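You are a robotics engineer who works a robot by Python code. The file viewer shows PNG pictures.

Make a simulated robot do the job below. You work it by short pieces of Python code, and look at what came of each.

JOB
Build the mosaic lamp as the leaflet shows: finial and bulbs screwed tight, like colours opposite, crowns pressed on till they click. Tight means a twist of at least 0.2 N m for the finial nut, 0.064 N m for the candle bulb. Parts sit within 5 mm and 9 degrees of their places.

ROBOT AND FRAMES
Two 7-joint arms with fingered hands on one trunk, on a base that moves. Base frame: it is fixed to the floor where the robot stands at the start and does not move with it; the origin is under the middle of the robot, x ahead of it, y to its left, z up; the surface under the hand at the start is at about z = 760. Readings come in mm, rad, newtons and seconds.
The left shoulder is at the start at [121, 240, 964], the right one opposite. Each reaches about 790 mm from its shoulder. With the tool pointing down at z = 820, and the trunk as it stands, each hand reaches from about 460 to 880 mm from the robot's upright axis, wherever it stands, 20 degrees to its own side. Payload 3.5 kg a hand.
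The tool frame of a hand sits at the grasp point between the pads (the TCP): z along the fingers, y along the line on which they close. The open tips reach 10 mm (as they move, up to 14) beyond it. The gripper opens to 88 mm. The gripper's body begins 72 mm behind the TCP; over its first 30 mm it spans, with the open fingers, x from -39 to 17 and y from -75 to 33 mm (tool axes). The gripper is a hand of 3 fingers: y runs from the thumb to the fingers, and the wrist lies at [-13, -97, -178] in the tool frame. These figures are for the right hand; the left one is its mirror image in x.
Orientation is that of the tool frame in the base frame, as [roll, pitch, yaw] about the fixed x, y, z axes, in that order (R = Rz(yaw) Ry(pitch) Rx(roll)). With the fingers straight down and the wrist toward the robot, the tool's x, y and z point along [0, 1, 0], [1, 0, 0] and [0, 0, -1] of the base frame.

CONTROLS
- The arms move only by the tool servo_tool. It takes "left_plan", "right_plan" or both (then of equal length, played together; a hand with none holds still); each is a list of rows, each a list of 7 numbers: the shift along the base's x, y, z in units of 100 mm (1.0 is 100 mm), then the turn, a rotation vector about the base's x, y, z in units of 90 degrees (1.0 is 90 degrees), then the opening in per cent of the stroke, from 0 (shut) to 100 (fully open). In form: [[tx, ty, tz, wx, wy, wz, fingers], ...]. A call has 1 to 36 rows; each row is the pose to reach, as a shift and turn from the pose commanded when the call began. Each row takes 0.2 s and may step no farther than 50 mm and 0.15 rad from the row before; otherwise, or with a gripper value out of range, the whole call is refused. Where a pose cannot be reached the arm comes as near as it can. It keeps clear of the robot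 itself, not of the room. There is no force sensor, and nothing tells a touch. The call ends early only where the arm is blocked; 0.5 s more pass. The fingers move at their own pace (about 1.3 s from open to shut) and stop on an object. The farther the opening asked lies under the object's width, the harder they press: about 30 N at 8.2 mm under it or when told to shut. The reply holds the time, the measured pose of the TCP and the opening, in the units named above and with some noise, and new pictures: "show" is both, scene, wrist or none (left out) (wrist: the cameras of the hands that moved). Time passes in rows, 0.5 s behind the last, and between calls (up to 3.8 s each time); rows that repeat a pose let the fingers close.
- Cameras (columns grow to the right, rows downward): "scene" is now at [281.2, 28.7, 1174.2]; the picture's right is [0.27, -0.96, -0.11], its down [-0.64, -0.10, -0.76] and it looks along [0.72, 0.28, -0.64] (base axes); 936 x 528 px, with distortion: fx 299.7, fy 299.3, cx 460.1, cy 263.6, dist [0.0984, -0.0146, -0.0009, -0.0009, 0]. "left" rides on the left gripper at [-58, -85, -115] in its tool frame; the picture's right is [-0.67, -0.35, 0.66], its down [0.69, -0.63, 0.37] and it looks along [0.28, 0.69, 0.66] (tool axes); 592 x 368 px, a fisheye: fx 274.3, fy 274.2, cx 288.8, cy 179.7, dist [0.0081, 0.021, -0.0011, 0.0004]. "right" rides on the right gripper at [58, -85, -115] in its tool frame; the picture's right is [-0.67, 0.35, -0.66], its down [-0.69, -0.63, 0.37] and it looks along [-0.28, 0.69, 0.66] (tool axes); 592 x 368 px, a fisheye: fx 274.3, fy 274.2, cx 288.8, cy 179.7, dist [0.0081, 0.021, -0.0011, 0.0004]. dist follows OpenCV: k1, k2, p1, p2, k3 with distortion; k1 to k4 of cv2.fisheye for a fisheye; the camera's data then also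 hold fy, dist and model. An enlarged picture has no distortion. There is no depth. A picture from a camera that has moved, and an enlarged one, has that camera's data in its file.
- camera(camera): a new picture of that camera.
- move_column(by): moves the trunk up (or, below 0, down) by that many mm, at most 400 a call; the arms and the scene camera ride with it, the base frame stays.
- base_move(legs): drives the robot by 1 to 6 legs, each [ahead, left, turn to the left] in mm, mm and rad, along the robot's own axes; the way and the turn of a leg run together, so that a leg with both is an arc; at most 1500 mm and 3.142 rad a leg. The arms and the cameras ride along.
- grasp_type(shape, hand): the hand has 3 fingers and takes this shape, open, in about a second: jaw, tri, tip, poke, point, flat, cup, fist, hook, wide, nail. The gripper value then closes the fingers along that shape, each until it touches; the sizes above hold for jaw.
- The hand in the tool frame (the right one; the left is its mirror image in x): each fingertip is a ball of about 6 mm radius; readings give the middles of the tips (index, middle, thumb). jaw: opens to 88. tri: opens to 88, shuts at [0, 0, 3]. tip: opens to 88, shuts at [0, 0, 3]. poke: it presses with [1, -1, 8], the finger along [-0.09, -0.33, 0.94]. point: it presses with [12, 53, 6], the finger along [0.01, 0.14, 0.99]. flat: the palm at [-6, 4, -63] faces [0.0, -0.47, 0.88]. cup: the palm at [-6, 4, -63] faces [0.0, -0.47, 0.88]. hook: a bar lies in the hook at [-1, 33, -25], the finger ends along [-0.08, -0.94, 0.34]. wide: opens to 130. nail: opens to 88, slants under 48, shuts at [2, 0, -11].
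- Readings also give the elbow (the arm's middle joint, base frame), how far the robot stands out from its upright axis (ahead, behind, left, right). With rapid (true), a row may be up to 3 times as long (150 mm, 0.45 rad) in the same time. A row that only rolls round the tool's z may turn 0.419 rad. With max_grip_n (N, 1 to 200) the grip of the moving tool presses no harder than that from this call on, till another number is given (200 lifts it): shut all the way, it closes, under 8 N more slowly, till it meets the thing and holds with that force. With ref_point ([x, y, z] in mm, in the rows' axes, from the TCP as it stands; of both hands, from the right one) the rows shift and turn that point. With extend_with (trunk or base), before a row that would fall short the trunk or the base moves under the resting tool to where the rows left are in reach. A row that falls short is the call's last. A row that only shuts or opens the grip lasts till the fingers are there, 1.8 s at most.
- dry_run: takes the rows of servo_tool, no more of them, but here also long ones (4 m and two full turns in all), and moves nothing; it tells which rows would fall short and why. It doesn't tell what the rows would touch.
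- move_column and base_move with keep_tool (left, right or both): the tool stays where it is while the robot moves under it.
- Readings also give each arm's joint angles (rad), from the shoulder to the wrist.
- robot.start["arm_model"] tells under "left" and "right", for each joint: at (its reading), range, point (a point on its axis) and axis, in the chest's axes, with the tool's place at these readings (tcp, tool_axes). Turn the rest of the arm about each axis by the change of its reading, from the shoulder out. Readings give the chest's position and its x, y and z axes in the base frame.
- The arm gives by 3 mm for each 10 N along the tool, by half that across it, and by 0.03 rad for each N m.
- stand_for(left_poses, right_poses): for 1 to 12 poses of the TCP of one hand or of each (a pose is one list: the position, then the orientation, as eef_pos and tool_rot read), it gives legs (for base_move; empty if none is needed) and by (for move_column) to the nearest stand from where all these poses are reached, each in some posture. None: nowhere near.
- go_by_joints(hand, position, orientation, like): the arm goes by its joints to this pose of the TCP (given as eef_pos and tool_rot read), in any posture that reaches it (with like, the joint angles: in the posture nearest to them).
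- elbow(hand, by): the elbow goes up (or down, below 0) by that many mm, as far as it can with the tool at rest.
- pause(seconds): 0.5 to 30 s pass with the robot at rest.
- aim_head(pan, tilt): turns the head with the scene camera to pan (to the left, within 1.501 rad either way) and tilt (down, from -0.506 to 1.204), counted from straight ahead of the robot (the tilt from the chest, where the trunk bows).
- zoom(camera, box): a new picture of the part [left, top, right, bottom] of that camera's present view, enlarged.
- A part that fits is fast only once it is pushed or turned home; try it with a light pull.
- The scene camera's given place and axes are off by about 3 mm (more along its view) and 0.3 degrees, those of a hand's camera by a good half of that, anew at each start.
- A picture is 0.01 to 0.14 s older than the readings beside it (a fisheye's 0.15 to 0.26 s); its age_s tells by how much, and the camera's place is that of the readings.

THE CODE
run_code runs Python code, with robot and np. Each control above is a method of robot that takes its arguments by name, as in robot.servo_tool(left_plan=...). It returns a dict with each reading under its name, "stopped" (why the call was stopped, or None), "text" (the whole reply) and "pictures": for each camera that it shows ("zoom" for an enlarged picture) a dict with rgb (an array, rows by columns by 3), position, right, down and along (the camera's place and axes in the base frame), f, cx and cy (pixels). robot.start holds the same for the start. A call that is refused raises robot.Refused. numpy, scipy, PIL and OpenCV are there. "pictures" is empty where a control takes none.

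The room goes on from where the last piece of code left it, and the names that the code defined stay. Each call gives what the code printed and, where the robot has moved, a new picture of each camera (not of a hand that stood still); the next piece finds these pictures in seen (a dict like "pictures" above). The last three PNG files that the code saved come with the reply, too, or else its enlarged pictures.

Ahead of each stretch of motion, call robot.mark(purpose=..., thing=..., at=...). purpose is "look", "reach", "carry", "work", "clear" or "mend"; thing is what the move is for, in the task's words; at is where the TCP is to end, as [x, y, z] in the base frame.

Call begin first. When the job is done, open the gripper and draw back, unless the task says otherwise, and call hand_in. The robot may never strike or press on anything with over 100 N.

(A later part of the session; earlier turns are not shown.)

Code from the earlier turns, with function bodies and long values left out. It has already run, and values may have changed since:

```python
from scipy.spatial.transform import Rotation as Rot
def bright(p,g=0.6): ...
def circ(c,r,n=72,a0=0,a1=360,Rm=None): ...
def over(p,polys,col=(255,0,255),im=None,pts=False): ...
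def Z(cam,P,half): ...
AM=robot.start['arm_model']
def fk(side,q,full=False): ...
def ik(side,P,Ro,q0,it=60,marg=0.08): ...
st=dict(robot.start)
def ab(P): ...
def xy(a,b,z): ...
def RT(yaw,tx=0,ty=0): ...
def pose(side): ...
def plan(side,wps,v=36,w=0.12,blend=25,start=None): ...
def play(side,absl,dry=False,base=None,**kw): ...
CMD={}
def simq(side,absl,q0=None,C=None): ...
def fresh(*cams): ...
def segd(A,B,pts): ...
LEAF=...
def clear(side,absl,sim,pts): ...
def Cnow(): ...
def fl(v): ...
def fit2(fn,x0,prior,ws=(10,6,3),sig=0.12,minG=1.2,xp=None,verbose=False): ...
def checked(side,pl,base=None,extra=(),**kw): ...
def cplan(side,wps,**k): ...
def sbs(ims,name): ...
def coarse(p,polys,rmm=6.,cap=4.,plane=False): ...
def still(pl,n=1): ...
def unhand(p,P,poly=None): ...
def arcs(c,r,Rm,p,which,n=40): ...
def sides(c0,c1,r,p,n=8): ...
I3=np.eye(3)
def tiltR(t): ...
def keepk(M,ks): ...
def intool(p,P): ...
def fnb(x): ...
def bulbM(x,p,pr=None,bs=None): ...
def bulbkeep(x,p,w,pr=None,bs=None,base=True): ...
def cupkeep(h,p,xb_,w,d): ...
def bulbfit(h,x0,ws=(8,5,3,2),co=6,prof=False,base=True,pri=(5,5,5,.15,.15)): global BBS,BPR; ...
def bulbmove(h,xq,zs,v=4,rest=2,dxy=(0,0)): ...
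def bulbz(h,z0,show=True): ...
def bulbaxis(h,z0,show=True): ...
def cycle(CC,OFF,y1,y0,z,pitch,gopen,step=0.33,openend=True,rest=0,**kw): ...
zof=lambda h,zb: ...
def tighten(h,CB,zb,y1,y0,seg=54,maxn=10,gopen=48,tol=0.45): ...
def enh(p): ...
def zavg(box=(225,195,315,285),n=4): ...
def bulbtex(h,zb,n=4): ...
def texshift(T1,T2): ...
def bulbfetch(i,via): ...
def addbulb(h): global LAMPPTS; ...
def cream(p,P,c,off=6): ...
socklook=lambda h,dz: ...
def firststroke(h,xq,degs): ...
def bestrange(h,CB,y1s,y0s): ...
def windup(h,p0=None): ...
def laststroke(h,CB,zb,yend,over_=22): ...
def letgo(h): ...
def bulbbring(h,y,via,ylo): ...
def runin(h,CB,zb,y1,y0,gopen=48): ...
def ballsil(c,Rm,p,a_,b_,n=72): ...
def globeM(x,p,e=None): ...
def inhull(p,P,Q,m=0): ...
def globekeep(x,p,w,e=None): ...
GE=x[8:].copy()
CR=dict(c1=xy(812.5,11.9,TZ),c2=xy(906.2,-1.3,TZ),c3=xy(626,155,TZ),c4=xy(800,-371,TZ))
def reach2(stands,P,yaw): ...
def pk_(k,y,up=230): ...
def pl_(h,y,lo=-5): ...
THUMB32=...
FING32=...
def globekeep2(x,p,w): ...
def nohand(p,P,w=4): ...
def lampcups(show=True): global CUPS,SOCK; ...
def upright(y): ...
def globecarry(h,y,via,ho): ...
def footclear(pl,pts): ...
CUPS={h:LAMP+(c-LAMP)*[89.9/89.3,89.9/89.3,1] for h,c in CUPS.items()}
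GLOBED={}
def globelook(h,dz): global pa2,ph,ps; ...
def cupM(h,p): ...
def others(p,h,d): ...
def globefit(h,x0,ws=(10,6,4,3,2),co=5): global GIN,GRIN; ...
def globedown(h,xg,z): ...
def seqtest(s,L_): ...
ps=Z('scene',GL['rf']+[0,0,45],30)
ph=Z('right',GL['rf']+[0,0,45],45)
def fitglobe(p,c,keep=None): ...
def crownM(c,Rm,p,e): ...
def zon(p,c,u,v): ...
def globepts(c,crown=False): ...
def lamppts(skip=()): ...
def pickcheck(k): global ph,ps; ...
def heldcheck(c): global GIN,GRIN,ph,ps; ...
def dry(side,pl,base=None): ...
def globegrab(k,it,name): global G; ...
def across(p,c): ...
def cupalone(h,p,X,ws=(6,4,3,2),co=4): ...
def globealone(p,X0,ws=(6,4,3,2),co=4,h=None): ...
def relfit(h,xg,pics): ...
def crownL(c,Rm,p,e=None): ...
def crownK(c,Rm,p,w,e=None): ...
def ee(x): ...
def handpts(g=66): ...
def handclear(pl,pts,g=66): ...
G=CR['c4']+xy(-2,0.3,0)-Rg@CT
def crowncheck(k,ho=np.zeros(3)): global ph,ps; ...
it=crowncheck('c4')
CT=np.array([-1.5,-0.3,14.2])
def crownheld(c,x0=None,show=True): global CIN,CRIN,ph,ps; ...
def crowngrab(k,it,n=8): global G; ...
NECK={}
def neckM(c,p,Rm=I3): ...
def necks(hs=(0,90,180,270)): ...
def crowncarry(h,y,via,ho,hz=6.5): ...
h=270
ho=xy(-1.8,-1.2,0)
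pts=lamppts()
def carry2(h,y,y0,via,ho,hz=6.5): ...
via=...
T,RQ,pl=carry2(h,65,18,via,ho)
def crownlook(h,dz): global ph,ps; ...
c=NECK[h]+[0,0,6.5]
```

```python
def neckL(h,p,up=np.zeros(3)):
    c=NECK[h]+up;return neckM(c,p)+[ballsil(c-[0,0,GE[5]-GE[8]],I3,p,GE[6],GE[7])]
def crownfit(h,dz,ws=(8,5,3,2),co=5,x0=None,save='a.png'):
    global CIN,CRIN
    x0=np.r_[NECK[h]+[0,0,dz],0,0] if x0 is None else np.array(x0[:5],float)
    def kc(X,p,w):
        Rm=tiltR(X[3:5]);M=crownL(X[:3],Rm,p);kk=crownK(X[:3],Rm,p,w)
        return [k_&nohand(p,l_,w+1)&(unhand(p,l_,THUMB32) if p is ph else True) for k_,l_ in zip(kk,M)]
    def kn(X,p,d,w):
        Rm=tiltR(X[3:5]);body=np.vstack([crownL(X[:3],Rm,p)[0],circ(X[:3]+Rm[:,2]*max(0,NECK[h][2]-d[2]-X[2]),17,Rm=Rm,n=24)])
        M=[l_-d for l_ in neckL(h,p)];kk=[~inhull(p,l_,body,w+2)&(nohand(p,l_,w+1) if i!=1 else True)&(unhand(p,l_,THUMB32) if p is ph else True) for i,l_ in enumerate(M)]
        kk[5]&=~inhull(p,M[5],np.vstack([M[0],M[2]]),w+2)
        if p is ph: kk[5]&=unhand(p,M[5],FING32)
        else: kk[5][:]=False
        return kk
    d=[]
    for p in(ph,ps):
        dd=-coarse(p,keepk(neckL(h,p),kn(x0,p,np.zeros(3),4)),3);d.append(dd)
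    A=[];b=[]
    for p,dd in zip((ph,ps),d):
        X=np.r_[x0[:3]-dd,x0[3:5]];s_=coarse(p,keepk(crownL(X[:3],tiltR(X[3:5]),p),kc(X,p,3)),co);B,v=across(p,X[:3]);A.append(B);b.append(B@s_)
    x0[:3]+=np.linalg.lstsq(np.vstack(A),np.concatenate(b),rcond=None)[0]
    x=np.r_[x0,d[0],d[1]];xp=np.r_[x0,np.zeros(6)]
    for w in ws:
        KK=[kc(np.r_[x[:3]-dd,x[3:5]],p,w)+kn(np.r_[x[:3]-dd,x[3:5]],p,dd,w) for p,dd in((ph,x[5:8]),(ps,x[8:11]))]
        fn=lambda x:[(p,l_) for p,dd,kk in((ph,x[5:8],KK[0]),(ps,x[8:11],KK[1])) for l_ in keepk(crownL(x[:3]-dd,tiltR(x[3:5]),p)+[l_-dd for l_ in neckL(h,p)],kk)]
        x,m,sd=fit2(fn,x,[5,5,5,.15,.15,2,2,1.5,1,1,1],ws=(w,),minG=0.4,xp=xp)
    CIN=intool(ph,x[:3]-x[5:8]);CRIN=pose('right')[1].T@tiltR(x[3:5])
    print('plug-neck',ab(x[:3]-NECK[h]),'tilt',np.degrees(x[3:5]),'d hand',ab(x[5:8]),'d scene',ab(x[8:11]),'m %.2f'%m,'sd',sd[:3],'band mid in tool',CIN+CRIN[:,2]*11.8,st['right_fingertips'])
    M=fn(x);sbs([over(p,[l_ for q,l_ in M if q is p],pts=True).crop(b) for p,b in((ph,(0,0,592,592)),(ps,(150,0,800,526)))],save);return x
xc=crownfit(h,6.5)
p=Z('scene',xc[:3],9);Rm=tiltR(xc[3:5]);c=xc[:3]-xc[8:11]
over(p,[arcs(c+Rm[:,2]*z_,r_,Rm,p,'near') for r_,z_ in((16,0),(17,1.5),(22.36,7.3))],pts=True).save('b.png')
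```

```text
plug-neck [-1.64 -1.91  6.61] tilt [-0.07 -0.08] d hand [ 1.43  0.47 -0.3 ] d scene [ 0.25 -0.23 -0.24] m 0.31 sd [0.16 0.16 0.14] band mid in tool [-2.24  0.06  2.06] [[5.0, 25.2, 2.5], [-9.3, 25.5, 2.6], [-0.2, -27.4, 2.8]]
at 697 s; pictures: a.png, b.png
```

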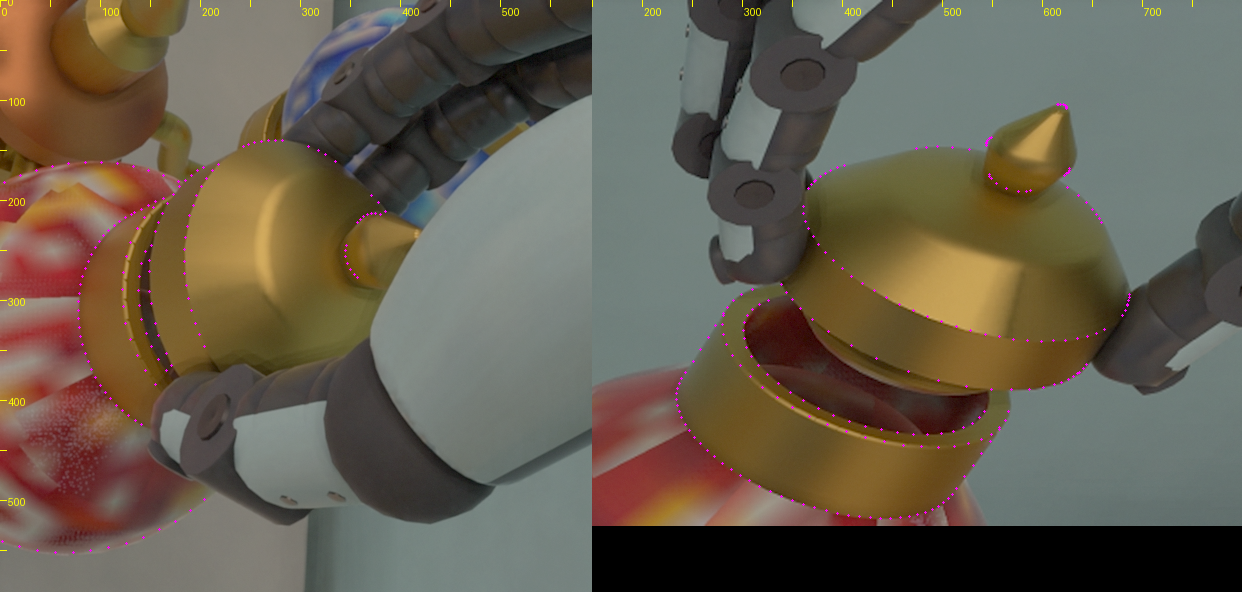

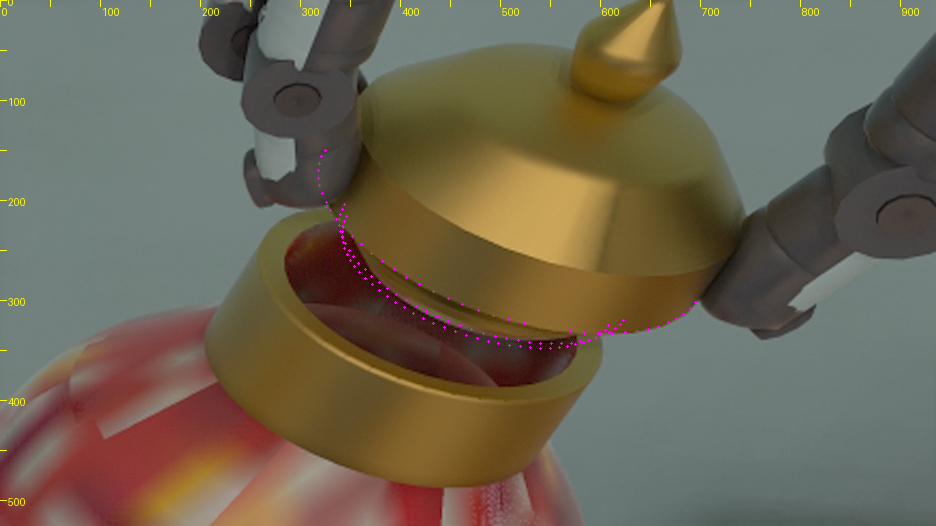

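```python
P0,R0=CMD['right'];Pn=P0+(NECK[h]+[0,0,1.8]-xc[:3])
play('right',still(cplan('right',[dict(p=Pn,v=3.5)]),2),base=CMD['right'])
crownlook(h,1.8);xc=crownfit(h,1.8,co=3,ws=(6,4,3,2));print(ab(CMD['right'][0]))
```

```text
right t 699.0 ab [ 841.9  -274.74 1038.8 ] yaw 64.8 tilt [-0.09 -1.43  0.  ] w 38.4 elb [ 532.81 -298.78 1161.8 ] q [-0.12  1.4   0.64  0.95 -1.98  1.92  1.31]
plug-neck [ 0.76 -0.35  1.32] tilt [-0.06 -0.65] d hand [ 1.37  0.76 -0.29] d scene [ 0.25 -0.15 -0.13] m 0.34 sd [0.21 0.19 0.14] band mid in tool [-2.74 -0.03  2.27] [[5.8, 23.2, 3.2], [-9.3, 25.5, 2.6], [0.5, -27.7, 2.0]]
[ 842.34 -275.74 1039.79]
at 699 s; pictures: scene, right, a.png
```

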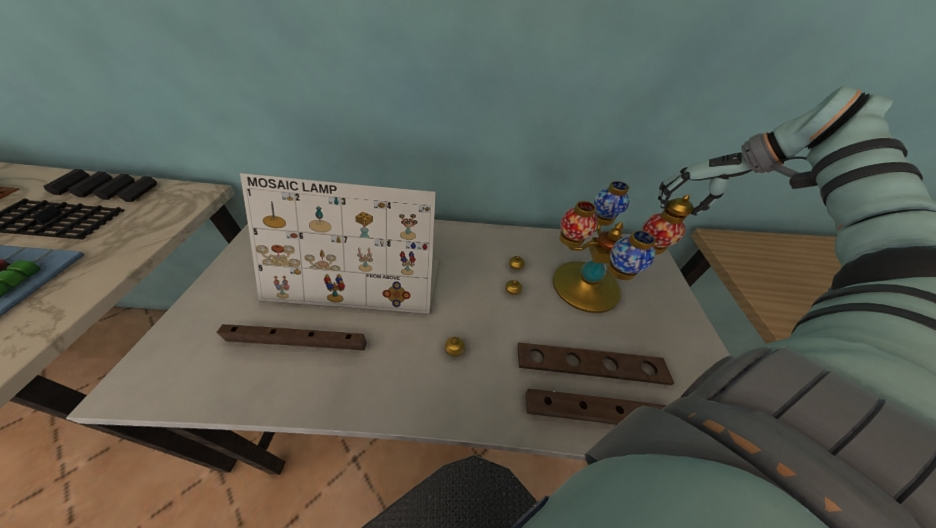

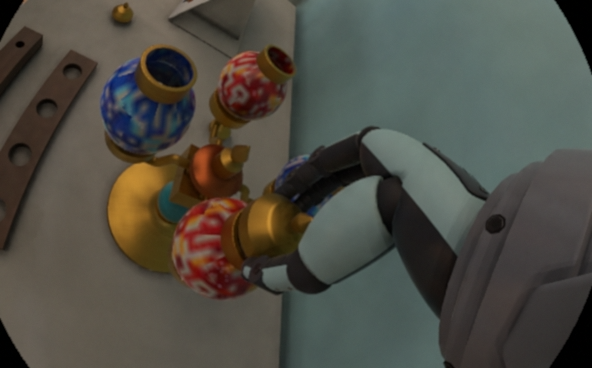

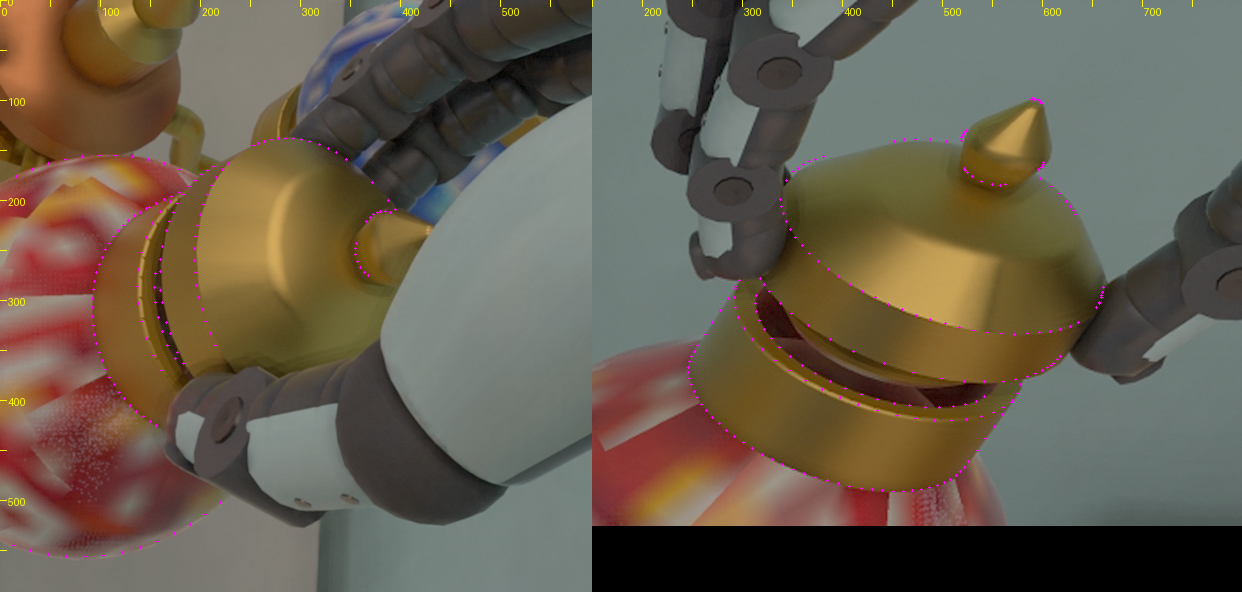

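```python
P0,R0=CMD['right'];Pn=P0+xy(-0.7,0.35,-6.3)
play('right',still(cplan('right',[dict(p=P0+xy(-0.7,0.35,-1),v=2.5),dict(p=Pn,v=3)]),1),base=CMD['right'])
crownlook(h,-4.5);xc=crownfit(h,-4.5,co=3,ws=(6,4,3,2));print(ab(CMD['right'][0]))
```

```text
right t 700.1 ab [ 841.26 -273.97 1034.4 ] yaw 64.8 tilt [-0.09 -1.43  0.  ] w 38.2 elb [ 531.89 -300.1  1157.7 ] q [-0.12  1.38  0.64  0.96 -1.98  1.91  1.32]
plug-neck [-0.98  0.4  -3.87] tilt [ 0.07 -0.05] d hand [ 1.48 -0.61 -1.26] d scene [ 0.29 -0.14 -0.23] m 0.32 sd [0.19 0.2  0.17] band mid in tool [-2.47  0.43  2.79] [[5.8, 23.2, 3.2], [-9.3, 25.5, 2.6], [0.2, -26.0, 2.3]]
[ 841.64 -275.39 1033.49]
at 700 s; pictures: scene, right, a.png
```

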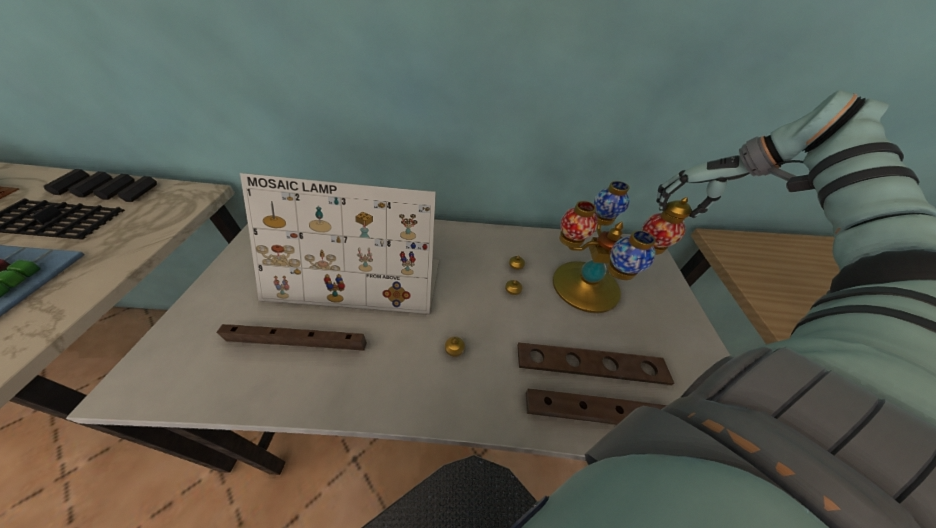

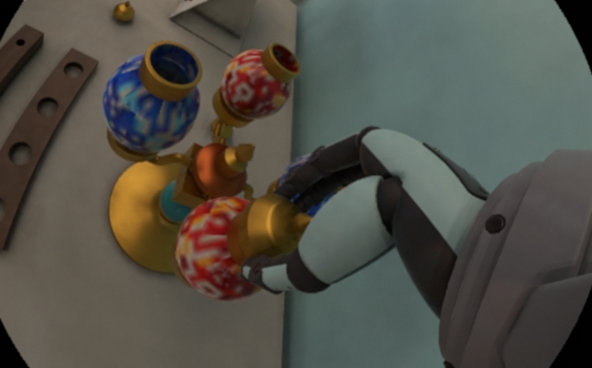

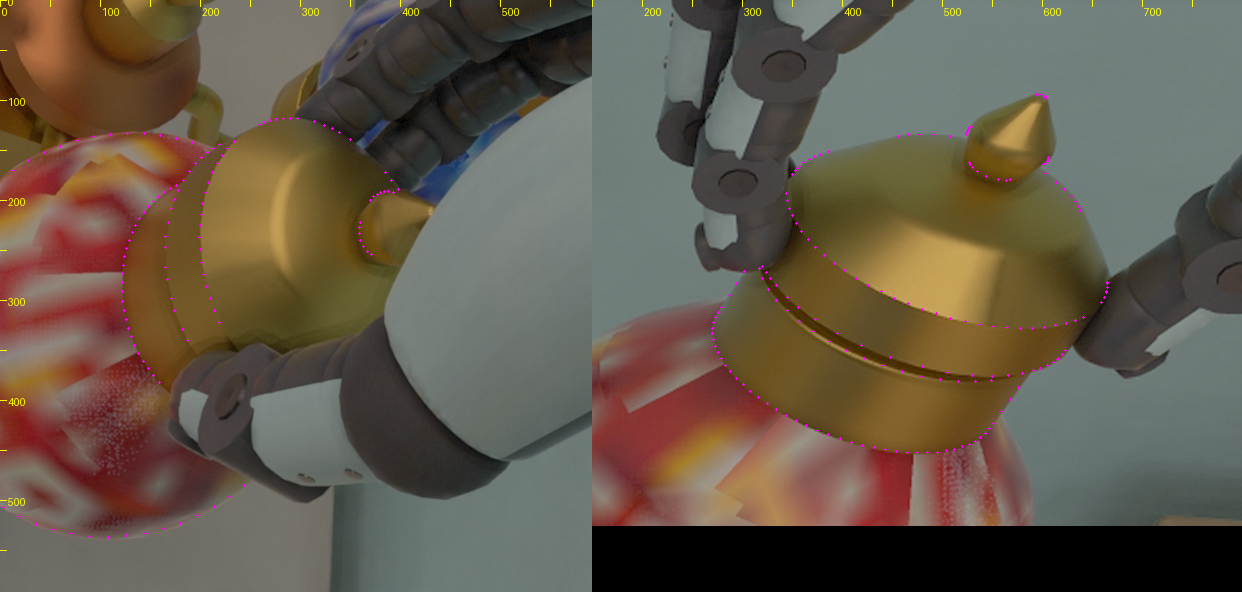

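```python
P0,R0=CMD['right'];Pn=P0+xy(0.3,-0.15,-8)
robot.mark(purpose='work',thing='crown',at=fl(Pn))
play('right',still(cplan('right',[dict(p=Pn,v=2.5)]),1),base=CMD['right'],max_grip_n=20)
crownlook(h,-7);xc=crownfit(h,-7,co=3,ws=(6,4,3,2));print(ab(CMD['right'][0]))
p=Z('scene',NECK[h],9);bright(p,0.6).save('b.png')
```

```text
right t 701.7 ab [ 841.38 -275.23 1030.  ] yaw 64.8 tilt [-0.21 -1.55  0.01] w 34.2 elb [ 534.11 -295.9  1157.2 ] q [-0.12  1.38  0.63  0.95 -1.98  1.9   1.31]
plug-neck [ 0.01  0.01 -6.88] tilt [ 0.38 -0.21] d hand [ 3.05  0.54 -0.83] d scene [0.67 0.25 0.64] m 0.24 sd [0.18 0.18 0.15] band mid in tool [-3.12 -0.13  1.35] [[3.9, 22.5, 4.0], [-9.6, 24.0, 2.5], [0.5, -27.2, 1.7]]
[ 841.94 -275.54 1025.49]
at 702 s; pictures: scene, right, a.png, b.png
```

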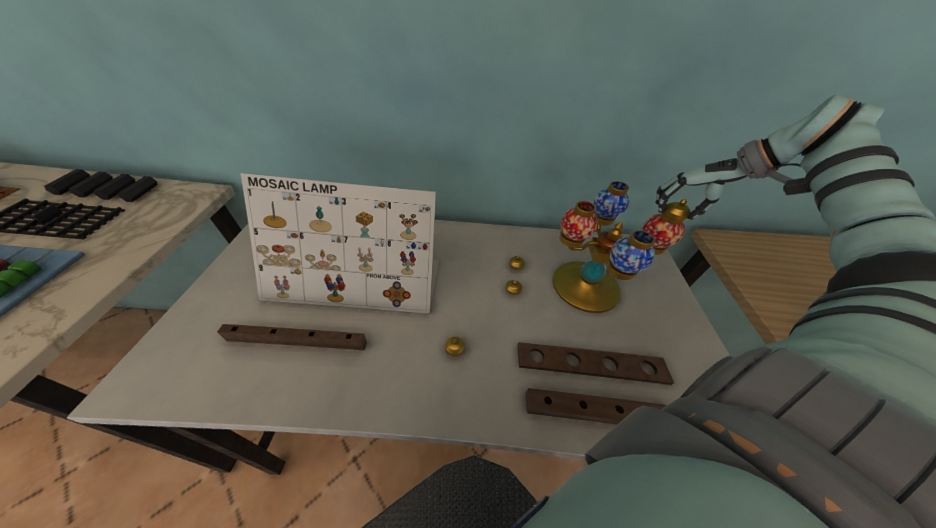

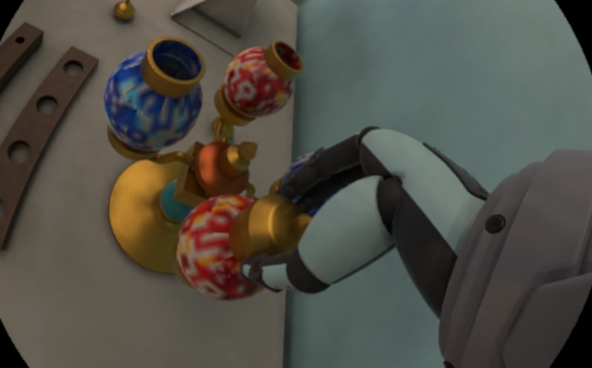

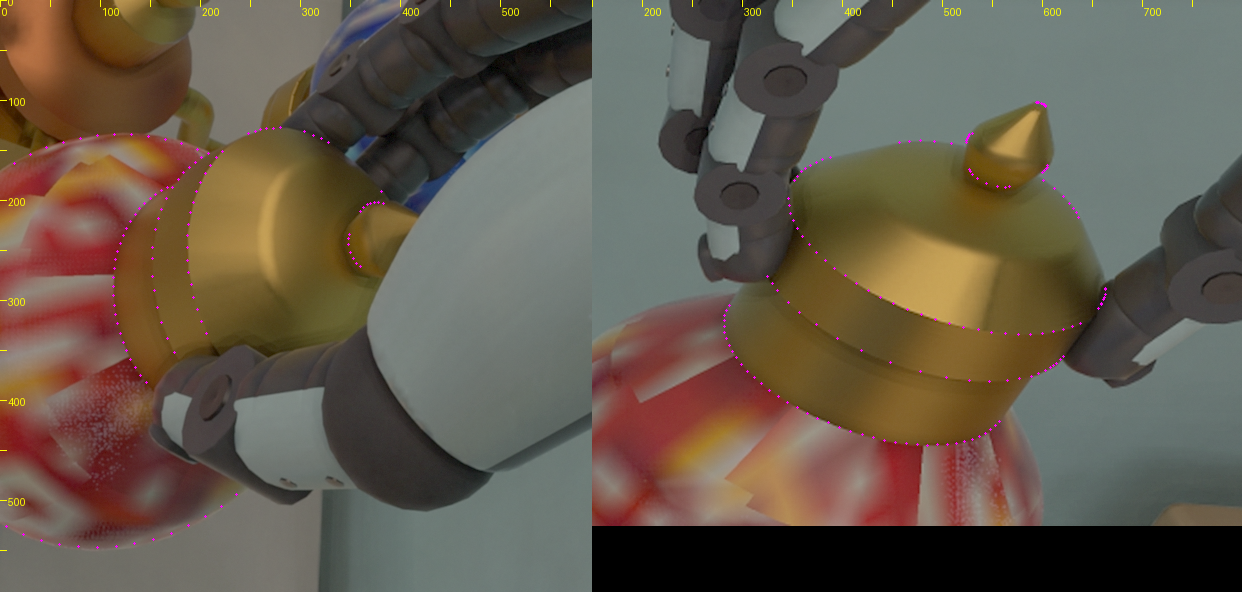

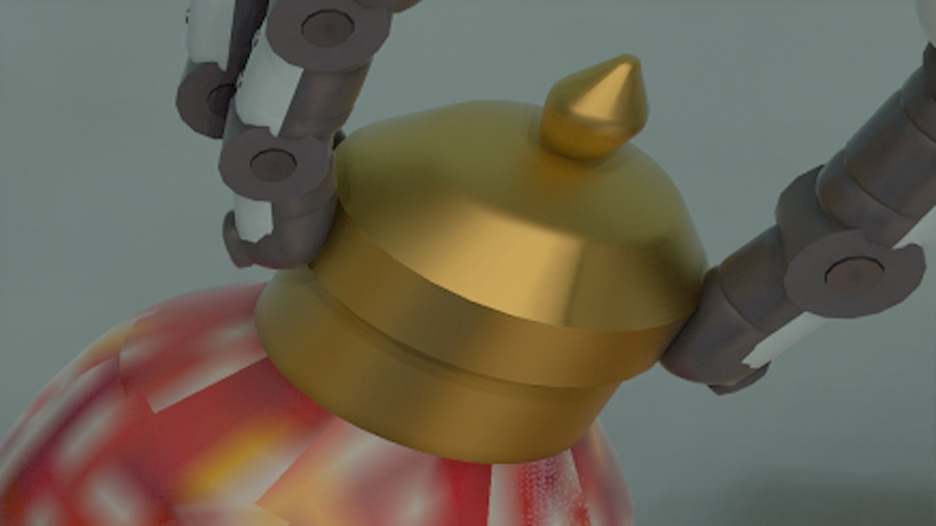

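```python
P0,R0=CMD['right'];Pn=P0+[0,0,8.6]
play('right',still(cplan('right',[dict(p=Pn,v=3)]),1),base=CMD['right'])
crownlook(h,-4)
def pullfit(h,x0,save='b.png'):
    "heights of crown and of globe in the scene picture, against the places before the press"
    p=ps;c=NECK[h];out=[]
    X=np.r_[x0[:3],0,0];s1=coarse(p,keepk(crownL(X[:3],I3,p),[k_&nohand(p,l_,4) for k_,l_ in zip(crownK(X[:3],I3,p,3),crownL(X[:3],I3,p))]),5)
    N=neckM(c,p)[2:];s2=coarse(p,N,6);B,v=across(p,c)
    f=lambda s:(s@B[1])/B[1][2]
    print('crown rise %.1f'%f(X[:3]+s1-c+[0,0,7]),'globe rise %.1f'%f(s2))
    over(p,crownL(X[:3]+s1,I3,p)+[l_+s2 for l_ in N],pts=True).save(save)
pullfit(h,NECK[h]+[0,0,-4]);bright(Z('scene',NECK[h]-[0,0,35],30),0.6).save('a.png')
```

```text
right t 702.9 ab [ 841.06 -274.85 1032.1 ] yaw 64.8 tilt [-0.03 -1.43  0.  ] w 34.2 elb [ 532.73 -297.84 1156.9 ] q [-0.12  1.39  0.63  0.95 -1.98  1.9   1.31]
crown rise 2.0 globe rise 2.0
at 703 s; pictures: scene, right, b.png, a.png
```

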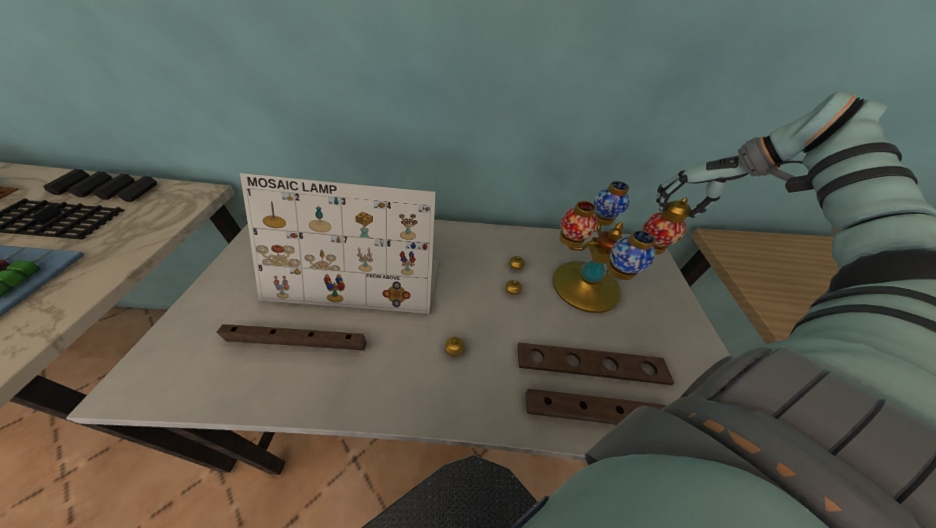

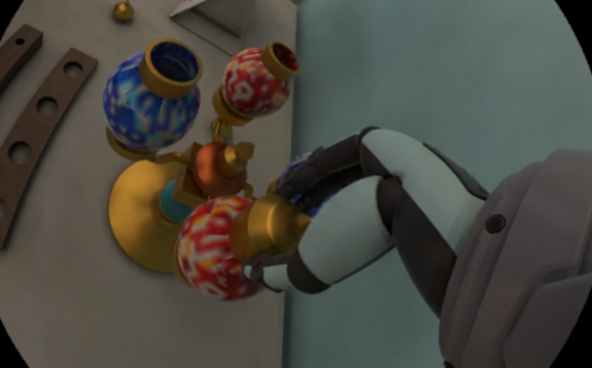

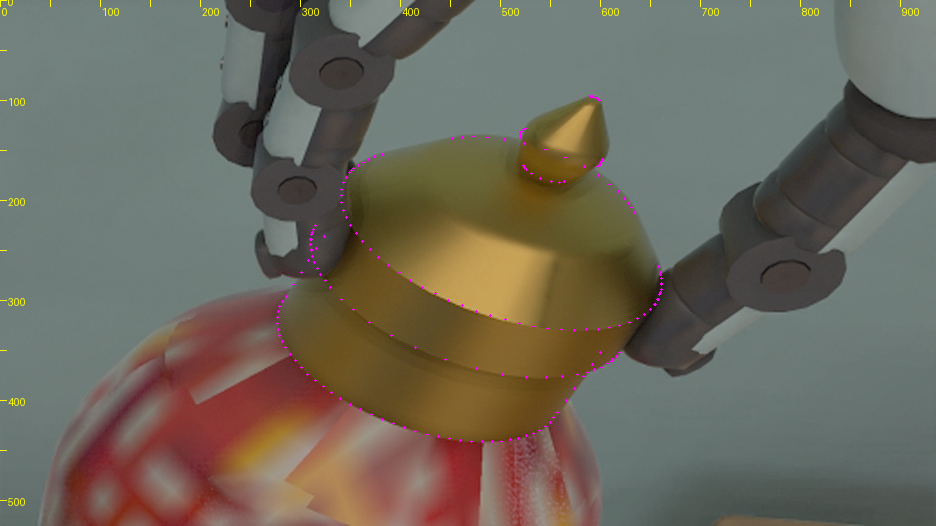

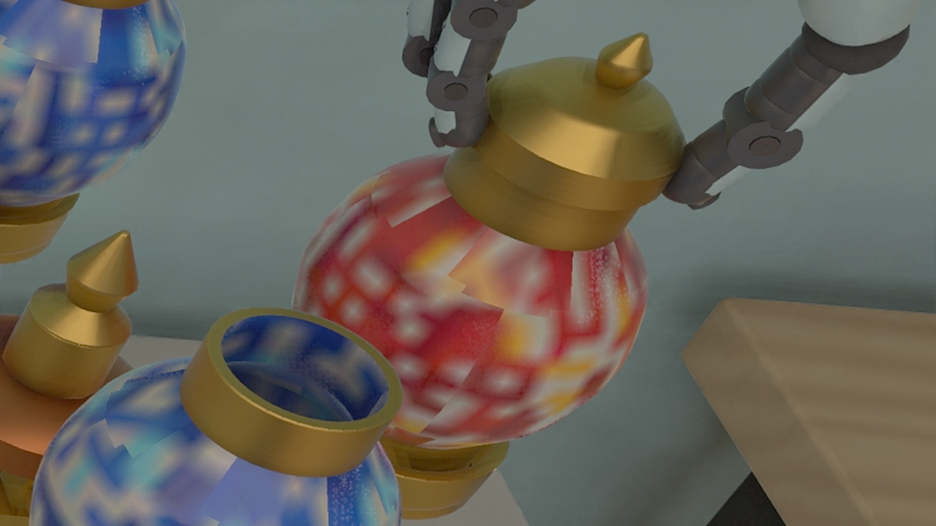

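```python
GLOBED[270]=2;pts=lamppts()
print([(round(j['range'][0],2),round(j['range'][1],2)) for j in robot.start['arm_model']['right']['joints']] if 'joints' in robot.start['arm_model']['right'] else robot.start['arm_model']['right'].keys())
print(ab(st['chest position']),st['chest axes'])
```

```text
dict_keys(['at', 'range', 'point', 'axis', 'slides', 'tcp', 'tool_axes'])
[ 182.62  113.79 1201.4 ] [[0.65, 0.755, -0.0861], [-0.7578, 0.6525, 0.001], [0.0569, 0.0646, 0.9963]]
at 703 s; pictures: none, as the robot has not moved
```

```python
print(np.round(AM['right']['range'],2).tolist())
rng=np.random.default_rng(0);rg=np.array(AM['right']['range'])
def postures(P,R_,C=None,n=40):
    Cp,Ca=C or Cnow();out=[]
    for k in range(n):
        q0=rg[:,0]+rng.random(7)*(rg[:,1]-rg[:,0]);q,ok=ik('right',Ca.T@(P-Cp),Ca.T@R_,q0,marg=0.05)
        if ok:
            J=Cp+fk('right',q,True)[2]@Ca.T;out.append((q,J,clear('right',[(P,R_,0)],[(q,ok,J)],pts)))
    return out
for k in('c2','c1'):
    for yp in(-30,-20,-10,0,10,20,30):
        Rg=RT(yp);G=CR[k]-Rg@CT;o=postures(G,Rg,n=30)
        o.sort(key=lambda t:-t[2].min())
        print(k,yp,len(o),[(t[0].round(1).tolist(),t[2].tolist(),ab(t[1][3]).round().tolist()) for t in (o[:1]+o[-1:])])
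```

```text
[[-1.15, 2.97], [-0.4, 2.57], [-2.57, 2.57], [0.03, 2.51], [-2.86, 2.86], [-2.86, 2.86], [-3.0, 3.0]]
c2 -30 8 [([1.4, 0.1, 2.3, 1.1, -1.4, -0.4, 0.2], [277.0, 58.0, 49.0, 143.0], [590.0, 129.0, 1103.0]), ([0.9, 1.1, -1.3, 1.2, -2.7, 1.2, -1.6], [88.0, 39.0, 49.0, 143.0], [643.0, -126.0, 1113.0])]
c2 -20 12 [([0.6, 0.2, 0.6, 1.2, -0.0, -1.3, 0.9], [200.0, 44.0, 39.0, 134.0], [527.0, -12.0, 950.0]), ([0.8, 1.1, -1.2, 1.2, 1.0, -1.1, 2.0], [85.0, 30.0, 39.0, 134.0], [635.0, -145.0, 1107.0])]
c2 -10 10 [([1.0, -0.0, 1.6, 1.2, -0.4, -0.9, -0.1], [270.0, 29.0, 28.0, 123.0], [546.0, 103.0, 1015.0]), ([0.9, 1.2, -1.3, 1.2, -2.7, 0.9, -1.8], [90.0, 19.0, 28.0, 123.0], [637.0, -152.0, 1121.0])]
c2 0 12 [([0.7, 0.1, 1.1, 1.2, -0.0, -1.2, 0.0], [233.0, 15.0, 15.0, 111.0], [528.0, 41.0, 965.0]), ([0.9, 1.2, -1.4, 1.2, -2.6, 0.7, -1.8], [97.0, 7.0, 15.0, 111.0], [639.0, -157.0, 1134.0])]
c2 10 12 [([0.5, 0.2, 0.8, 1.2, 2.8, 1.2, 2.5], [197.0, -0.0, 2.0, 98.0], [526.0, -19.0, 949.0]), ([1.0, 1.2, -1.7, 1.2, -2.5, 0.5, -1.8], [109.0, -6.0, 2.0, 98.0], [646.0, -149.0, 1154.0])]
c2 20 6 [([0.4, 0.4, 0.5, 1.2, 0.7, -1.2, 0.1], [155.0, -17.0, -14.0, 85.0], [535.0, -87.0, 955.0]), ([1.3, 1.1, -2.3, 1.2, 0.1, -0.1, 2.4], [139.0, -19.0, -14.0, 85.0], [662.0, -108.0, 1186.0])]
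c2 30 18 [([0.7, 0.2, 1.2, 1.1, 2.7, 1.4, 1.8], [200.0, -33.0, -30.0, 70.0], [553.0, 20.0, 977.0]), ([0.4, 0.6, 0.3, 1.1, -2.8, 1.1, 2.5], [129.0, -34.0, -31.0, 70.0], [548.0, -121.0, 972.0])]
c1 -30 3 [([1.5, -0.1, 2.4, 1.6, 2.2, 0.4, 2.4], [352.0, 113.0, 81.0, 171.0], [540.0, 188.0, 1127.0]), ([1.5, -0.1, 2.4, 1.6, 2.2, 0.4, 2.5], [353.0, 113.0, 81.0, 171.0], [536.0, 190.0, 1121.0])]
c1 -20 8 [([0.2, 0.5, 0.0, 1.6, 0.4, -1.7, 1.5], [190.0, 105.0, 77.0, 168.0], [486.0, -132.0, 935.0]), ([0.5, 1.2, -0.9, 1.6, 0.9, -1.4, 2.2], [95.0, 65.0, 77.0, 168.0], [603.0, -194.0, 1084.0])]
c1 -10 9 [([0.2, 0.4, 0.2, 1.6, 2.6, 1.5, -2.8], [214.0, 96.0, 72.0, 165.0], [466.0, -120.0, 923.0]), ([0.6, 1.3, -1.1, 1.7, 0.8, -1.2, 2.2], [101.0, 62.0, 72.0, 165.0], [614.0, -197.0, 1114.0])]
c1 0 7 [([0.4, -0.1, 0.8, 1.7, 2.5, 1.4, 2.7], [299.0, 85.0, 66.0, 160.0], [432.0, 20.0, 915.0]), ([0.3, 1.1, -0.6, 1.7, 0.7, -1.2, 1.7], [118.0, 58.0, 66.0, 160.0], [569.0, -222.0, 1058.0])]
c1 10 5 [([0.1, 0.7, -0.1, 1.6, 0.7, -1.2, 1.0], [168.0, 72.0, 59.0, 153.0], [500.0, -199.0, 972.0]), ([0.5, 1.3, -1.0, 1.7, 0.7, -0.9, 1.7], [116.0, 47.0, 59.0, 153.0], [596.0, -222.0, 1111.0])]
c1 20 9 [([1.5, 0.1, 2.5, 1.6, -0.1, -1.1, -1.5], [302.0, 59.0, 50.0, 145.0], [584.0, 149.0, 1127.0]), ([0.1, 1.0, -0.3, 1.6, 0.8, -1.0, 1.0], [143.0, 46.0, 50.0, 145.0], [536.0, -233.0, 1028.0])]
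c1 30 12 [([0.2, 0.3, 0.4, 1.6, 0.8, -1.4, 0.1], [225.0, 45.0, 40.0, 135.0], [457.0, -111.0, 918.0]), ([0.5, 1.4, -1.1, 1.6, 0.7, -0.5, 1.3], [125.0, 28.0, 40.0, 135.0], [602.0, -225.0, 1134.0])]
at 703 s; pictures: none, as the robot has not moved
```

```python
P0,R0=CMD['right'];P0=P0-[0,0,4]
def c2path(yp,ty,ymid,k='c2'):
    Rg=RT(yp,0,ty);G=CR[k]+xy(-1.5,-1,11.8)-Rg@[-1.5,-0.3,2.5]
    pl=plan('right',[dict(p=P0+[0,0,55],v=22),dict(p=xy(860,-120,1105),R=RT(ymid,0,ty/2)),dict(p=G+xy(-5,25,300),R=Rg),dict(p=G+xy(0,15,120)),dict(p=G+[0,0,40]),dict(p=G,v=25)],v=38,start=(P0,R0,66))
    return G,Rg,pl
for yp,ty in((-20,0),(-10,0),(0,0),(0,10),(10,12),(20,15),(30,15),(30,20),(20,-15)):
    G,Rg,pl=c2path(yp,ty,(65+yp)/2);sim=simq('right',pl)
    print(yp,ty,len(pl),dry('right',pl)[:170],sim[-1][0],all(s[1] for s in sim),clear('right',pl[4:],sim[4:],pts),'wrist',ab(G+Rg@[-13,-97,-178]).round())
```

```text
-20 0 25 right hand would fall short: row 12, 13, 14, 15, 16, 17, 18, 19, 20, 21, 22, 23, 24, 25 (row 12: joint 5, 7 at its end (1 is at the shoulder); short by 7.0 mm and 0.035 r [ 0.88  0.7   0.33  0.14 -2.83  0.86  2.87] False [ 86. -46. -20. 125.] wrist [810.  20. 954.]
-10 0 24 right hand would fall short: row 12, 13, 14, 15, 16, 17, 18, 19, 20, 21, 22, 23, 24 (row 12: joint 5, 7 at its end (1 is at the shoulder); short by 10.0 mm and 0.052 rad; [ 0.84  0.73 -0.1   0.24 -2.48  0.89  2.88] False [ 92. -44. -22. 115.] wrist [808.   4. 954.]
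0 0 22 right hand would fall short: row 12, 13, 14, 15, 16, 17, 18, 19, 20, 21, 22 (row 12: joint 5, 7 at its end (1 is at the shoulder); short by 30.0 mm and 0.122 rad; another [ 0.78  0.74 -0.12  0.34 -2.42  0.9   2.78] False [ 81. -47. -44. 104.] wrist [808. -13. 954.]
0 10 23 right hand would fall short: row 12, 13, 14, 15, 16, 17, 18, 19, 20, 21, 22, 23 (row 12: joint 5, 7 at its end (1 is at the shoulder); short by 5.0 mm and 0.017 rad; anot [ 0.38  0.52  0.45  1.07 -2.82  1.07  2.84] False [ 83. -46. -43.  82.] wrist [808. -44. 949.]
10 12 21 right hand would fall short: row 16, 17, 18, 19, 20, 21 (row 16: joint 1, 2 at its end (1 is at the shoulder); short by 28.0 mm and 0.0 rad; another posture of the arm re [ 0.35  0.75  0.07  1.03 -2.45  0.94  2.96] False [ 96. -45. -44.  64.] wrist [818. -67. 947.]
20 15 21 every row is in reach [ 0.37  0.63  0.31  1.03 -2.59  1.11  2.66] True [ 91. -47. -42.  42.] wrist [834. -89. 945.]
30 15 21 every row is in reach [ 0.42  0.73  0.17  0.9  -2.32  1.1   2.43] True [ 95. -46. -44.  28.] wrist [ 850. -100.  945.]
30 20 21 every row is in reach [ 0.46  0.73  0.21  0.79 -2.25  1.15  2.32] True [ 93. -45. -44.  17.] wrist [ 857. -113.  939.]
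20 -15 21 right hand would fall short: row 12, 13, 14, 15, 16, 17, 18, 19, 20, 21 (row 12: joint 5, 7 at its end (1 is at the shoulder); short by 10.0 mm and 0.017 rad; another pos [ 0.45  0.86 -0.24  1.03 -2.59  0.94  2.89] False [ 90. -29. -26. 108.] wrist [802.  -1. 951.]
at 703 s; pictures: scene
```

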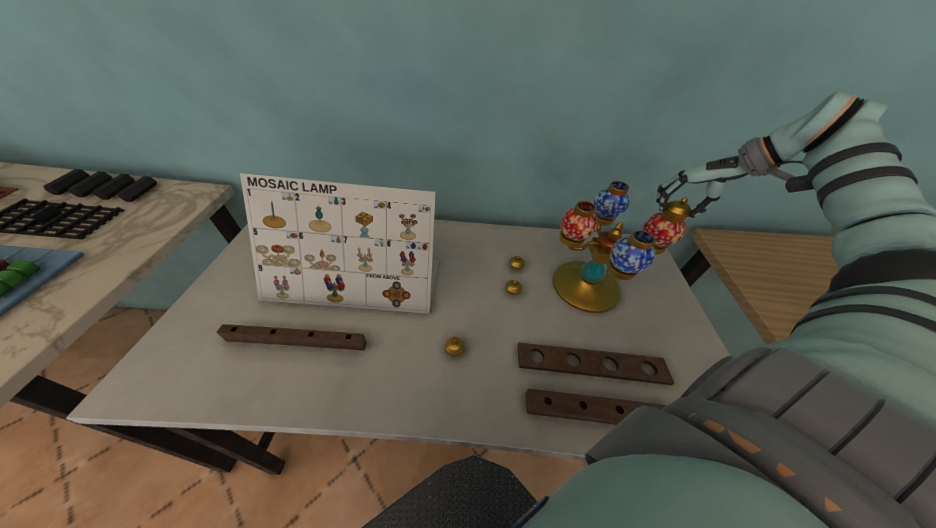

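```python
def family(P,R_,q0,C=None,step=0.12):
    "walk the elbow's circle from q0 in both directions"
    Cp,Ca=C or Cnow();Pc,Rc_=Ca.T@(P-Cp),Ca.T@R_;q,ok=ik('right',Pc,Rc_,q0,marg=0.05)
    if not ok: return []
    res={}
    for s in(1,-1):
        qq=q.copy();prev=None;L_=[]
        for i in range(40):
            p,r,pt,ax=fk('right',qq,True);J=np.vstack([np.cross(ax,p-pt).T/200,ax.T]);n=np.linalg.svd(J)[2][-1]
            if prev is None: n=n*np.sign(n[1]+1e-9)*s
            elif n@prev<0: n=-n
            prev=n;q2=qq+step*n
            if ((q2<rg[:,0]+.05)|(q2>rg[:,1]-.05)).any(): break
            qq,ok=ik('right',Pc,Rc_,q2,marg=0.04)
            if not ok: break
            L_.append(qq.copy())
        res[s]=L_
    return res[-1][::-1]+[q]+res[1]
def showfam(name,P,R_,q0):
    F=family(P,R_,q0);Cp,Ca=Cnow()
    if not F: print(name,'none');return
    out=[]
    for q in F[::max(1,len(F)//4)]+F[-1:]:
        J=Cp+fk('right',q,True)[2]@Ca.T;out.append('%s e%s c%s'%(q.round(1).tolist(),ab(J[3]).round().astype(int).tolist(),clear('right',[(P,R_,0)],[(q,1,J)],pts).astype(int)[1:3].tolist()))
    print(name);print('   '+'\n   '.join(out))
qn=[0.5,0.7,-0.3,1.3,0.7,-1.2,1.4]
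showfam('c2 -22',CR['c2']+[0,0,14],RT(-22),qn)
showfam('c2 -22 high',CR['c2']+[0,20,340],RT(-22),qn)
for y in(-10,20,50): showfam('far %d'%y,NECK[0]+[0,0,8],RT(y),qn)
showfam('c1 10',CR['c1']+[0,0,14],RT(10),qn)
showfam('left 50',NECK[90]+[0,0,8],RT(50),qn)
showfam('c3 60',CR['c3']+[0,0,14],RT(60),qn)
showfam('near 60',NECK[180]+[0,0,8],RT(60),qn)
```

```text
c2 -22
   [1.4, 0.2, 2.5, 1.2, -1.1, -0.3, -0.4] e[605, 122, 1127] c[46, 40]
   [0.9, -0.0, 1.3, 1.2, -0.5, -1.0, 0.4] e[533, 83, 990] c[46, 40]
   [0.4, 0.5, 0.2, 1.2, 0.3, -1.4, 1.3] e[544, -79, 960] c[46, 40]
   [0.7, 1.1, -1.1, 1.2, 0.9, -1.2, 2.0] e[628, -149, 1091] c[31, 40]
   [1.5, 1.0, -2.5, 1.2, 1.2, -0.6, 2.4] e[669, -46, 1193] c[42, 40]
   [1.5, 1.0, -2.5, 1.2, 1.2, -0.6, 2.4] e[669, -46, 1193] c[42, 40]
c2 -22 high
   [2.0, 0.1, 2.1, 1.5, -1.5, -1.0, 0.0] e[561, 173, 1306] c[238, 152]
   [1.3, 0.1, 1.1, 1.5, -0.4, -1.9, 0.6] e[597, 127, 1115] c[223, 152]
   [0.9, 0.6, 0.3, 1.5, 0.9, -2.6, 1.6] e[636, -38, 1071] c[129, 152]
   [1.2, 1.5, -0.9, 1.5, 1.6, -1.9, 1.9] e[637, -178, 1241] c[191, 152]
   [2.3, 1.4, -2.5, 1.5, 1.8, -1.2, 1.9] e[612, -136, 1371] c[238, 152]
   [2.3, 1.4, -2.5, 1.5, 1.8, -1.2, 1.9] e[612, -136, 1371] c[238, 152]
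far -10
   [1.9, 0.8, 2.3, 1.3, -1.2, -0.9, -0.9] e[652, 4, 1308] c[129, 55]
   [1.1, 0.5, 1.4, 1.3, -0.1, -1.8, -0.1] e[648, -2, 1107] c[105, 55]
   [0.4, 1.0, 0.5, 1.3, 1.1, -1.8, 0.9] e[588, -211, 1075] c[70, 55]
   [0.5, 1.8, -0.7, 1.3, 1.7, -1.0, 1.0] e[569, -265, 1262] c[129, 55]
   [1.9, 1.8, -2.3, 1.3, 1.7, -0.8, 1.0] e[575, -246, 1300] c[129, 55]
   [2.0, 1.8, -2.4, 1.3, 1.8, -0.7, 1.0] e[576, -242, 1306] c[129, 55]
far 20
   [1.8, 0.9, 2.3, 1.2, -1.0, -1.3, -1.2] e[660, -40, 1291] c[109, 55]
   [1.1, 0.7, 1.5, 1.2, 0.3, -2.0, -0.4] e[656, -46, 1121] c[94, 55]
   [0.3, 1.2, 0.5, 1.1, 1.5, -1.7, 0.2] e[584, -234, 1104] c[91, 55]
   [0.6, 1.8, -0.8, 1.2, 2.3, -0.8, -0.0] e[570, -264, 1259] c[109, 55]
   [1.8, 1.8, -2.3, 1.2, 2.6, -0.7, -0.2] e[579, -243, 1297] c[109, 55]
   [2.0, 1.8, -2.5, 1.1, 2.6, -0.7, -0.3] e[581, -239, 1303] c[109, 55]
far 50
   [1.7, 1.1, 2.5, 0.7, -1.1, -1.6, -1.3] e[658, -111, 1266] c[109, 55]
   [1.3, 0.9, 1.8, 0.7, -0.1, -2.1, -0.9] e[666, -91, 1196] c[105, 55]
   [0.9, 1.0, 1.1, 0.7, 1.0, -2.2, -0.5] e[646, -137, 1133] c[86, 55]
   [0.6, 1.3, 0.3, 0.7, 1.9, -1.8, -0.4] e[610, -219, 1151] c[94, 55]
   [0.7, 1.6, -0.8, 0.7, 2.7, -1.4, -0.7] e[602, -237, 1219] c[105, 55]
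   [0.8, 1.6, -1.0, 0.7, 2.8, -1.3, -0.7] e[602, -235, 1228] c[106, 55]
c1 10
   [1.5, 0.1, 2.5, 1.7, -0.1, -1.0, -1.4] e[575, 159, 1129] c[72, 58]
   [0.7, -0.2, 1.3, 1.7, 0.2, -1.3, -0.3] e[455, 96, 954] c[72, 58]
   [0.1, 0.5, 0.2, 1.6, 0.6, -1.3, 0.8] e[466, -150, 932] c[72, 58]
   [0.5, 1.3, -1.0, 1.7, 0.7, -0.9, 1.7] e[599, -221, 1115] c[47, 58]
   [1.4, 1.2, -2.4, 1.7, 0.3, -0.7, 2.6] e[661, -118, 1216] c[70, 58]
   [1.5, 1.2, -2.5, 1.7, 0.3, -0.7, 2.8] e[665, -98, 1224] c[70, 58]
left 50
   [0.6, 0.7, 0.9, 1.6, 1.8, -2.8, 0.4] e[595, -112, 1017] c[56, 55]
   [0.3, 0.9, 0.7, 1.6, 1.8, -2.1, 0.2] e[565, -212, 1042] c[70, 55]
   [-0.0, 1.3, 0.4, 1.5, 2.0, -1.5, 0.1] e[542, -286, 1127] c[115, 55]
   [-0.3, 1.7, 0.3, 1.5, 2.3, -1.0, -0.2] e[536, -299, 1235] c[139, 55]
   [-0.9, 1.9, 0.6, 1.5, 2.5, -0.8, -0.4] e[538, -282, 1285] c[139, 55]
   [-1.1, 1.9, 0.8, 1.5, 2.5, -0.8, -0.4] e[539, -280, 1289] c[139, 55]
c3 60
   [0.0, -0.3, 0.3, 2.0, 0.7, -1.7, -0.3] e[310, 6, 906] c[223, 226]
   [-0.0, 0.5, -0.3, 2.0, 0.8, -1.3, 0.4] e[437, -177, 932] c[196, 226]
   [0.4, 1.1, -1.0, 2.0, 0.6, -0.9, 1.1] e[581, -202, 1054] c[105, 226]
   [1.0, 1.2, -1.8, 2.0, 0.2, -0.8, 1.8] e[649, -137, 1146] c[108, 226]
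   [1.5, 0.9, -2.5, 2.0, -0.1, -0.9, 2.5] e[669, -29, 1211] c[180, 226]
near 60
   [0.1, 0.8, 1.1, 1.7, 2.4, -2.8, 0.5] e[518, -233, 1011] c[112, 55]
   [-0.1, 0.9, 1.0, 1.7, 2.2, -2.4, 0.2] e[494, -272, 1034] c[130, 55]
   [-0.3, 1.1, 0.9, 1.7, 2.2, -1.9, -0.1] e[466, -318, 1085] c[149, 55]
   [-0.6, 1.3, 0.9, 1.7, 2.3, -1.5, -0.3] e[448, -347, 1157] c[149, 55]
   [-1.0, 1.4, 1.0, 1.7, 2.4, -1.2, -0.5] e[445, -350, 1230] c[149, 55]
   [-1.1, 1.5, 1.0, 1.7, 2.5, -1.1, -0.6] e[446, -349, 1243] c[149, 55]
at 703 s; pictures: none, as the robot has not moved
```

```python
Cp,Ca=Cnow()
def jsim(qa,qb,n=21):
    out=[]
    for t in np.linspace(0,1,n):
        q=qa+(qb-qa)*t;p,r,J,ax=fk('right',q,True);out.append((Cp+Ca@p,Ca@r,q,Cp+J@Ca.T))
    A,B=out[0][0],out[-1][0];dev=max(segd(A,B,o[0][None]) for o in out)
    pl_=[(o[0],o[1],0) for o in out];sm=[(o[2],1,o[3]) for o in out]
    allp=np.vstack([o[0]+handpts(66)@o[1].T for o in out])
    return 'dev %.0f'%dev,'max a %.0f'%max(ab(p)[0] for p in allp),'min z %.0f'%allp[:,2].min(),clear('right',pl_,sm,pts),min(handclear(pl_,pts)),min(handclear(pl_,LEAF)),[ab(o[0]).round().tolist() for o in out[::5]]
P0,R0=CMD['right']
for S_p,ys in((xy(830,-250,1115),50),(xy(800,-100,1115),45),(xy(760,0,1100),50)):
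    pl=plan('right',[dict(p=P0+[0,0,55],v=22),dict(p=S_p,R=RT(ys))],start=(P0,R0,66));qa=simq('right',pl)[-1][0]
    for E_p in(xy(880,40,1080),xy(870,50,1000)):
        F=family(E_p,RT(-22),[1.0,1.1,-.6,1.4,1.3,-1.8,1.9])
        F=[q for q in F if abs(q[2]+0.9)<0.1][:1]
        for qb in F: print(ab(S_p),ab(E_p),qa.round(1),qb.round(1),jsim(qa,qb))
```

```text
[ 830. -250. 1115.] [ 880.   40. 1080.] [-0.2  1.4  0.9  1.2 -2.1  1.9  1.8] [ 1.1  1.4 -0.8  1.7  1.6 -2.   2.1] ('dev 246', 'max a 1044', 'min z 1078', array([151., 141., 106., 163.]), 66, 162, [[830.0, -250.0, 1115.0], [926.0, -59.0, 1214.0], [984.0, 16.0, 1303.0], [1004.0, 45.0, 1204.0], [880.0, 40.0, 1080.0]])
[ 830. -250. 1115.] [ 870.   50. 1000.] [-0.2  1.4  0.9  1.2 -2.1  1.9  1.8] [ 1.   1.4 -0.9  1.7  1.5 -1.9  2.2] ('dev 254', 'max a 1036', 'min z 998', array([135., 117., 103., 154.]), 62, 136, [[830.0, -250.0, 1115.0], [921.0, -61.0, 1182.0], [976.0, 31.0, 1246.0], [994.0, 65.0, 1138.0], [870.0, 50.0, 1000.0]])
[ 800. -100. 1115.] [ 880.   40. 1080.] [-0.1  1.3  0.7  1.8 -2.2  1.8  2.4] [ 1.1  1.4 -0.8  1.7  1.6 -2.   2.1] ('dev 258', 'max a 1001', 'min z 1078', array([142., 139., 141., 194.]), 90, 154, [[800.0, -100.0, 1115.0], [815.0, 89.0, 1220.0], [886.0, 134.0, 1320.0], [966.0, 109.0, 1216.0], [880.0, 40.0, 1080.0]])
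[ 800. -100. 1115.] [ 870.   50. 1000.] [-0.1  1.3  0.7  1.8 -2.2  1.8  2.4] [ 1.   1.4 -0.9  1.7  1.5 -1.9  2.2] ('dev 273', 'max a 990', 'min z 998', array([130., 122., 103., 193.]), 90, 112, [[800.0, -100.0, 1115.0], [812.0, 87.0, 1190.0], [876.0, 148.0, 1266.0], [953.0, 129.0, 1151.0], [870.0, 50.0, 1000.0]])
[ 760.   -0. 1100.] [ 880.   40. 1080.] [ 0.1  1.3  0.5  2.  -2.3  1.8  2.7] [ 1.1  1.4 -0.8  1.7  1.6 -2.   2.1] ('dev 284', 'max a 983', 'min z 1078', array([136., 138., 145., 230.]), 118, 146, [[760.0, -0.0, 1100.0], [737.0, 162.0, 1206.0], [826.0, 195.0, 1316.0], [944.0, 141.0, 1217.0], [880.0, 40.0, 1080.0]])
[ 760.   -0. 1100.] [ 870.   50. 1000.] [ 0.1  1.3  0.5  2.  -2.3  1.8  2.7] [ 1.   1.4 -0.9  1.7  1.5 -1.9  2.2] ('dev 270', 'max a 970', 'min z 998', array([127., 126., 103., 211.]), 95, 94, [[760.0, -0.0, 1100.0], [734.0, 160.0, 1178.0], [813.0, 206.0, 1263.0], [929.0, 162.0, 1153.0], [870.0, 50.0, 1000.0]])
at 703 s; pictures: none, as the robot has not moved
```

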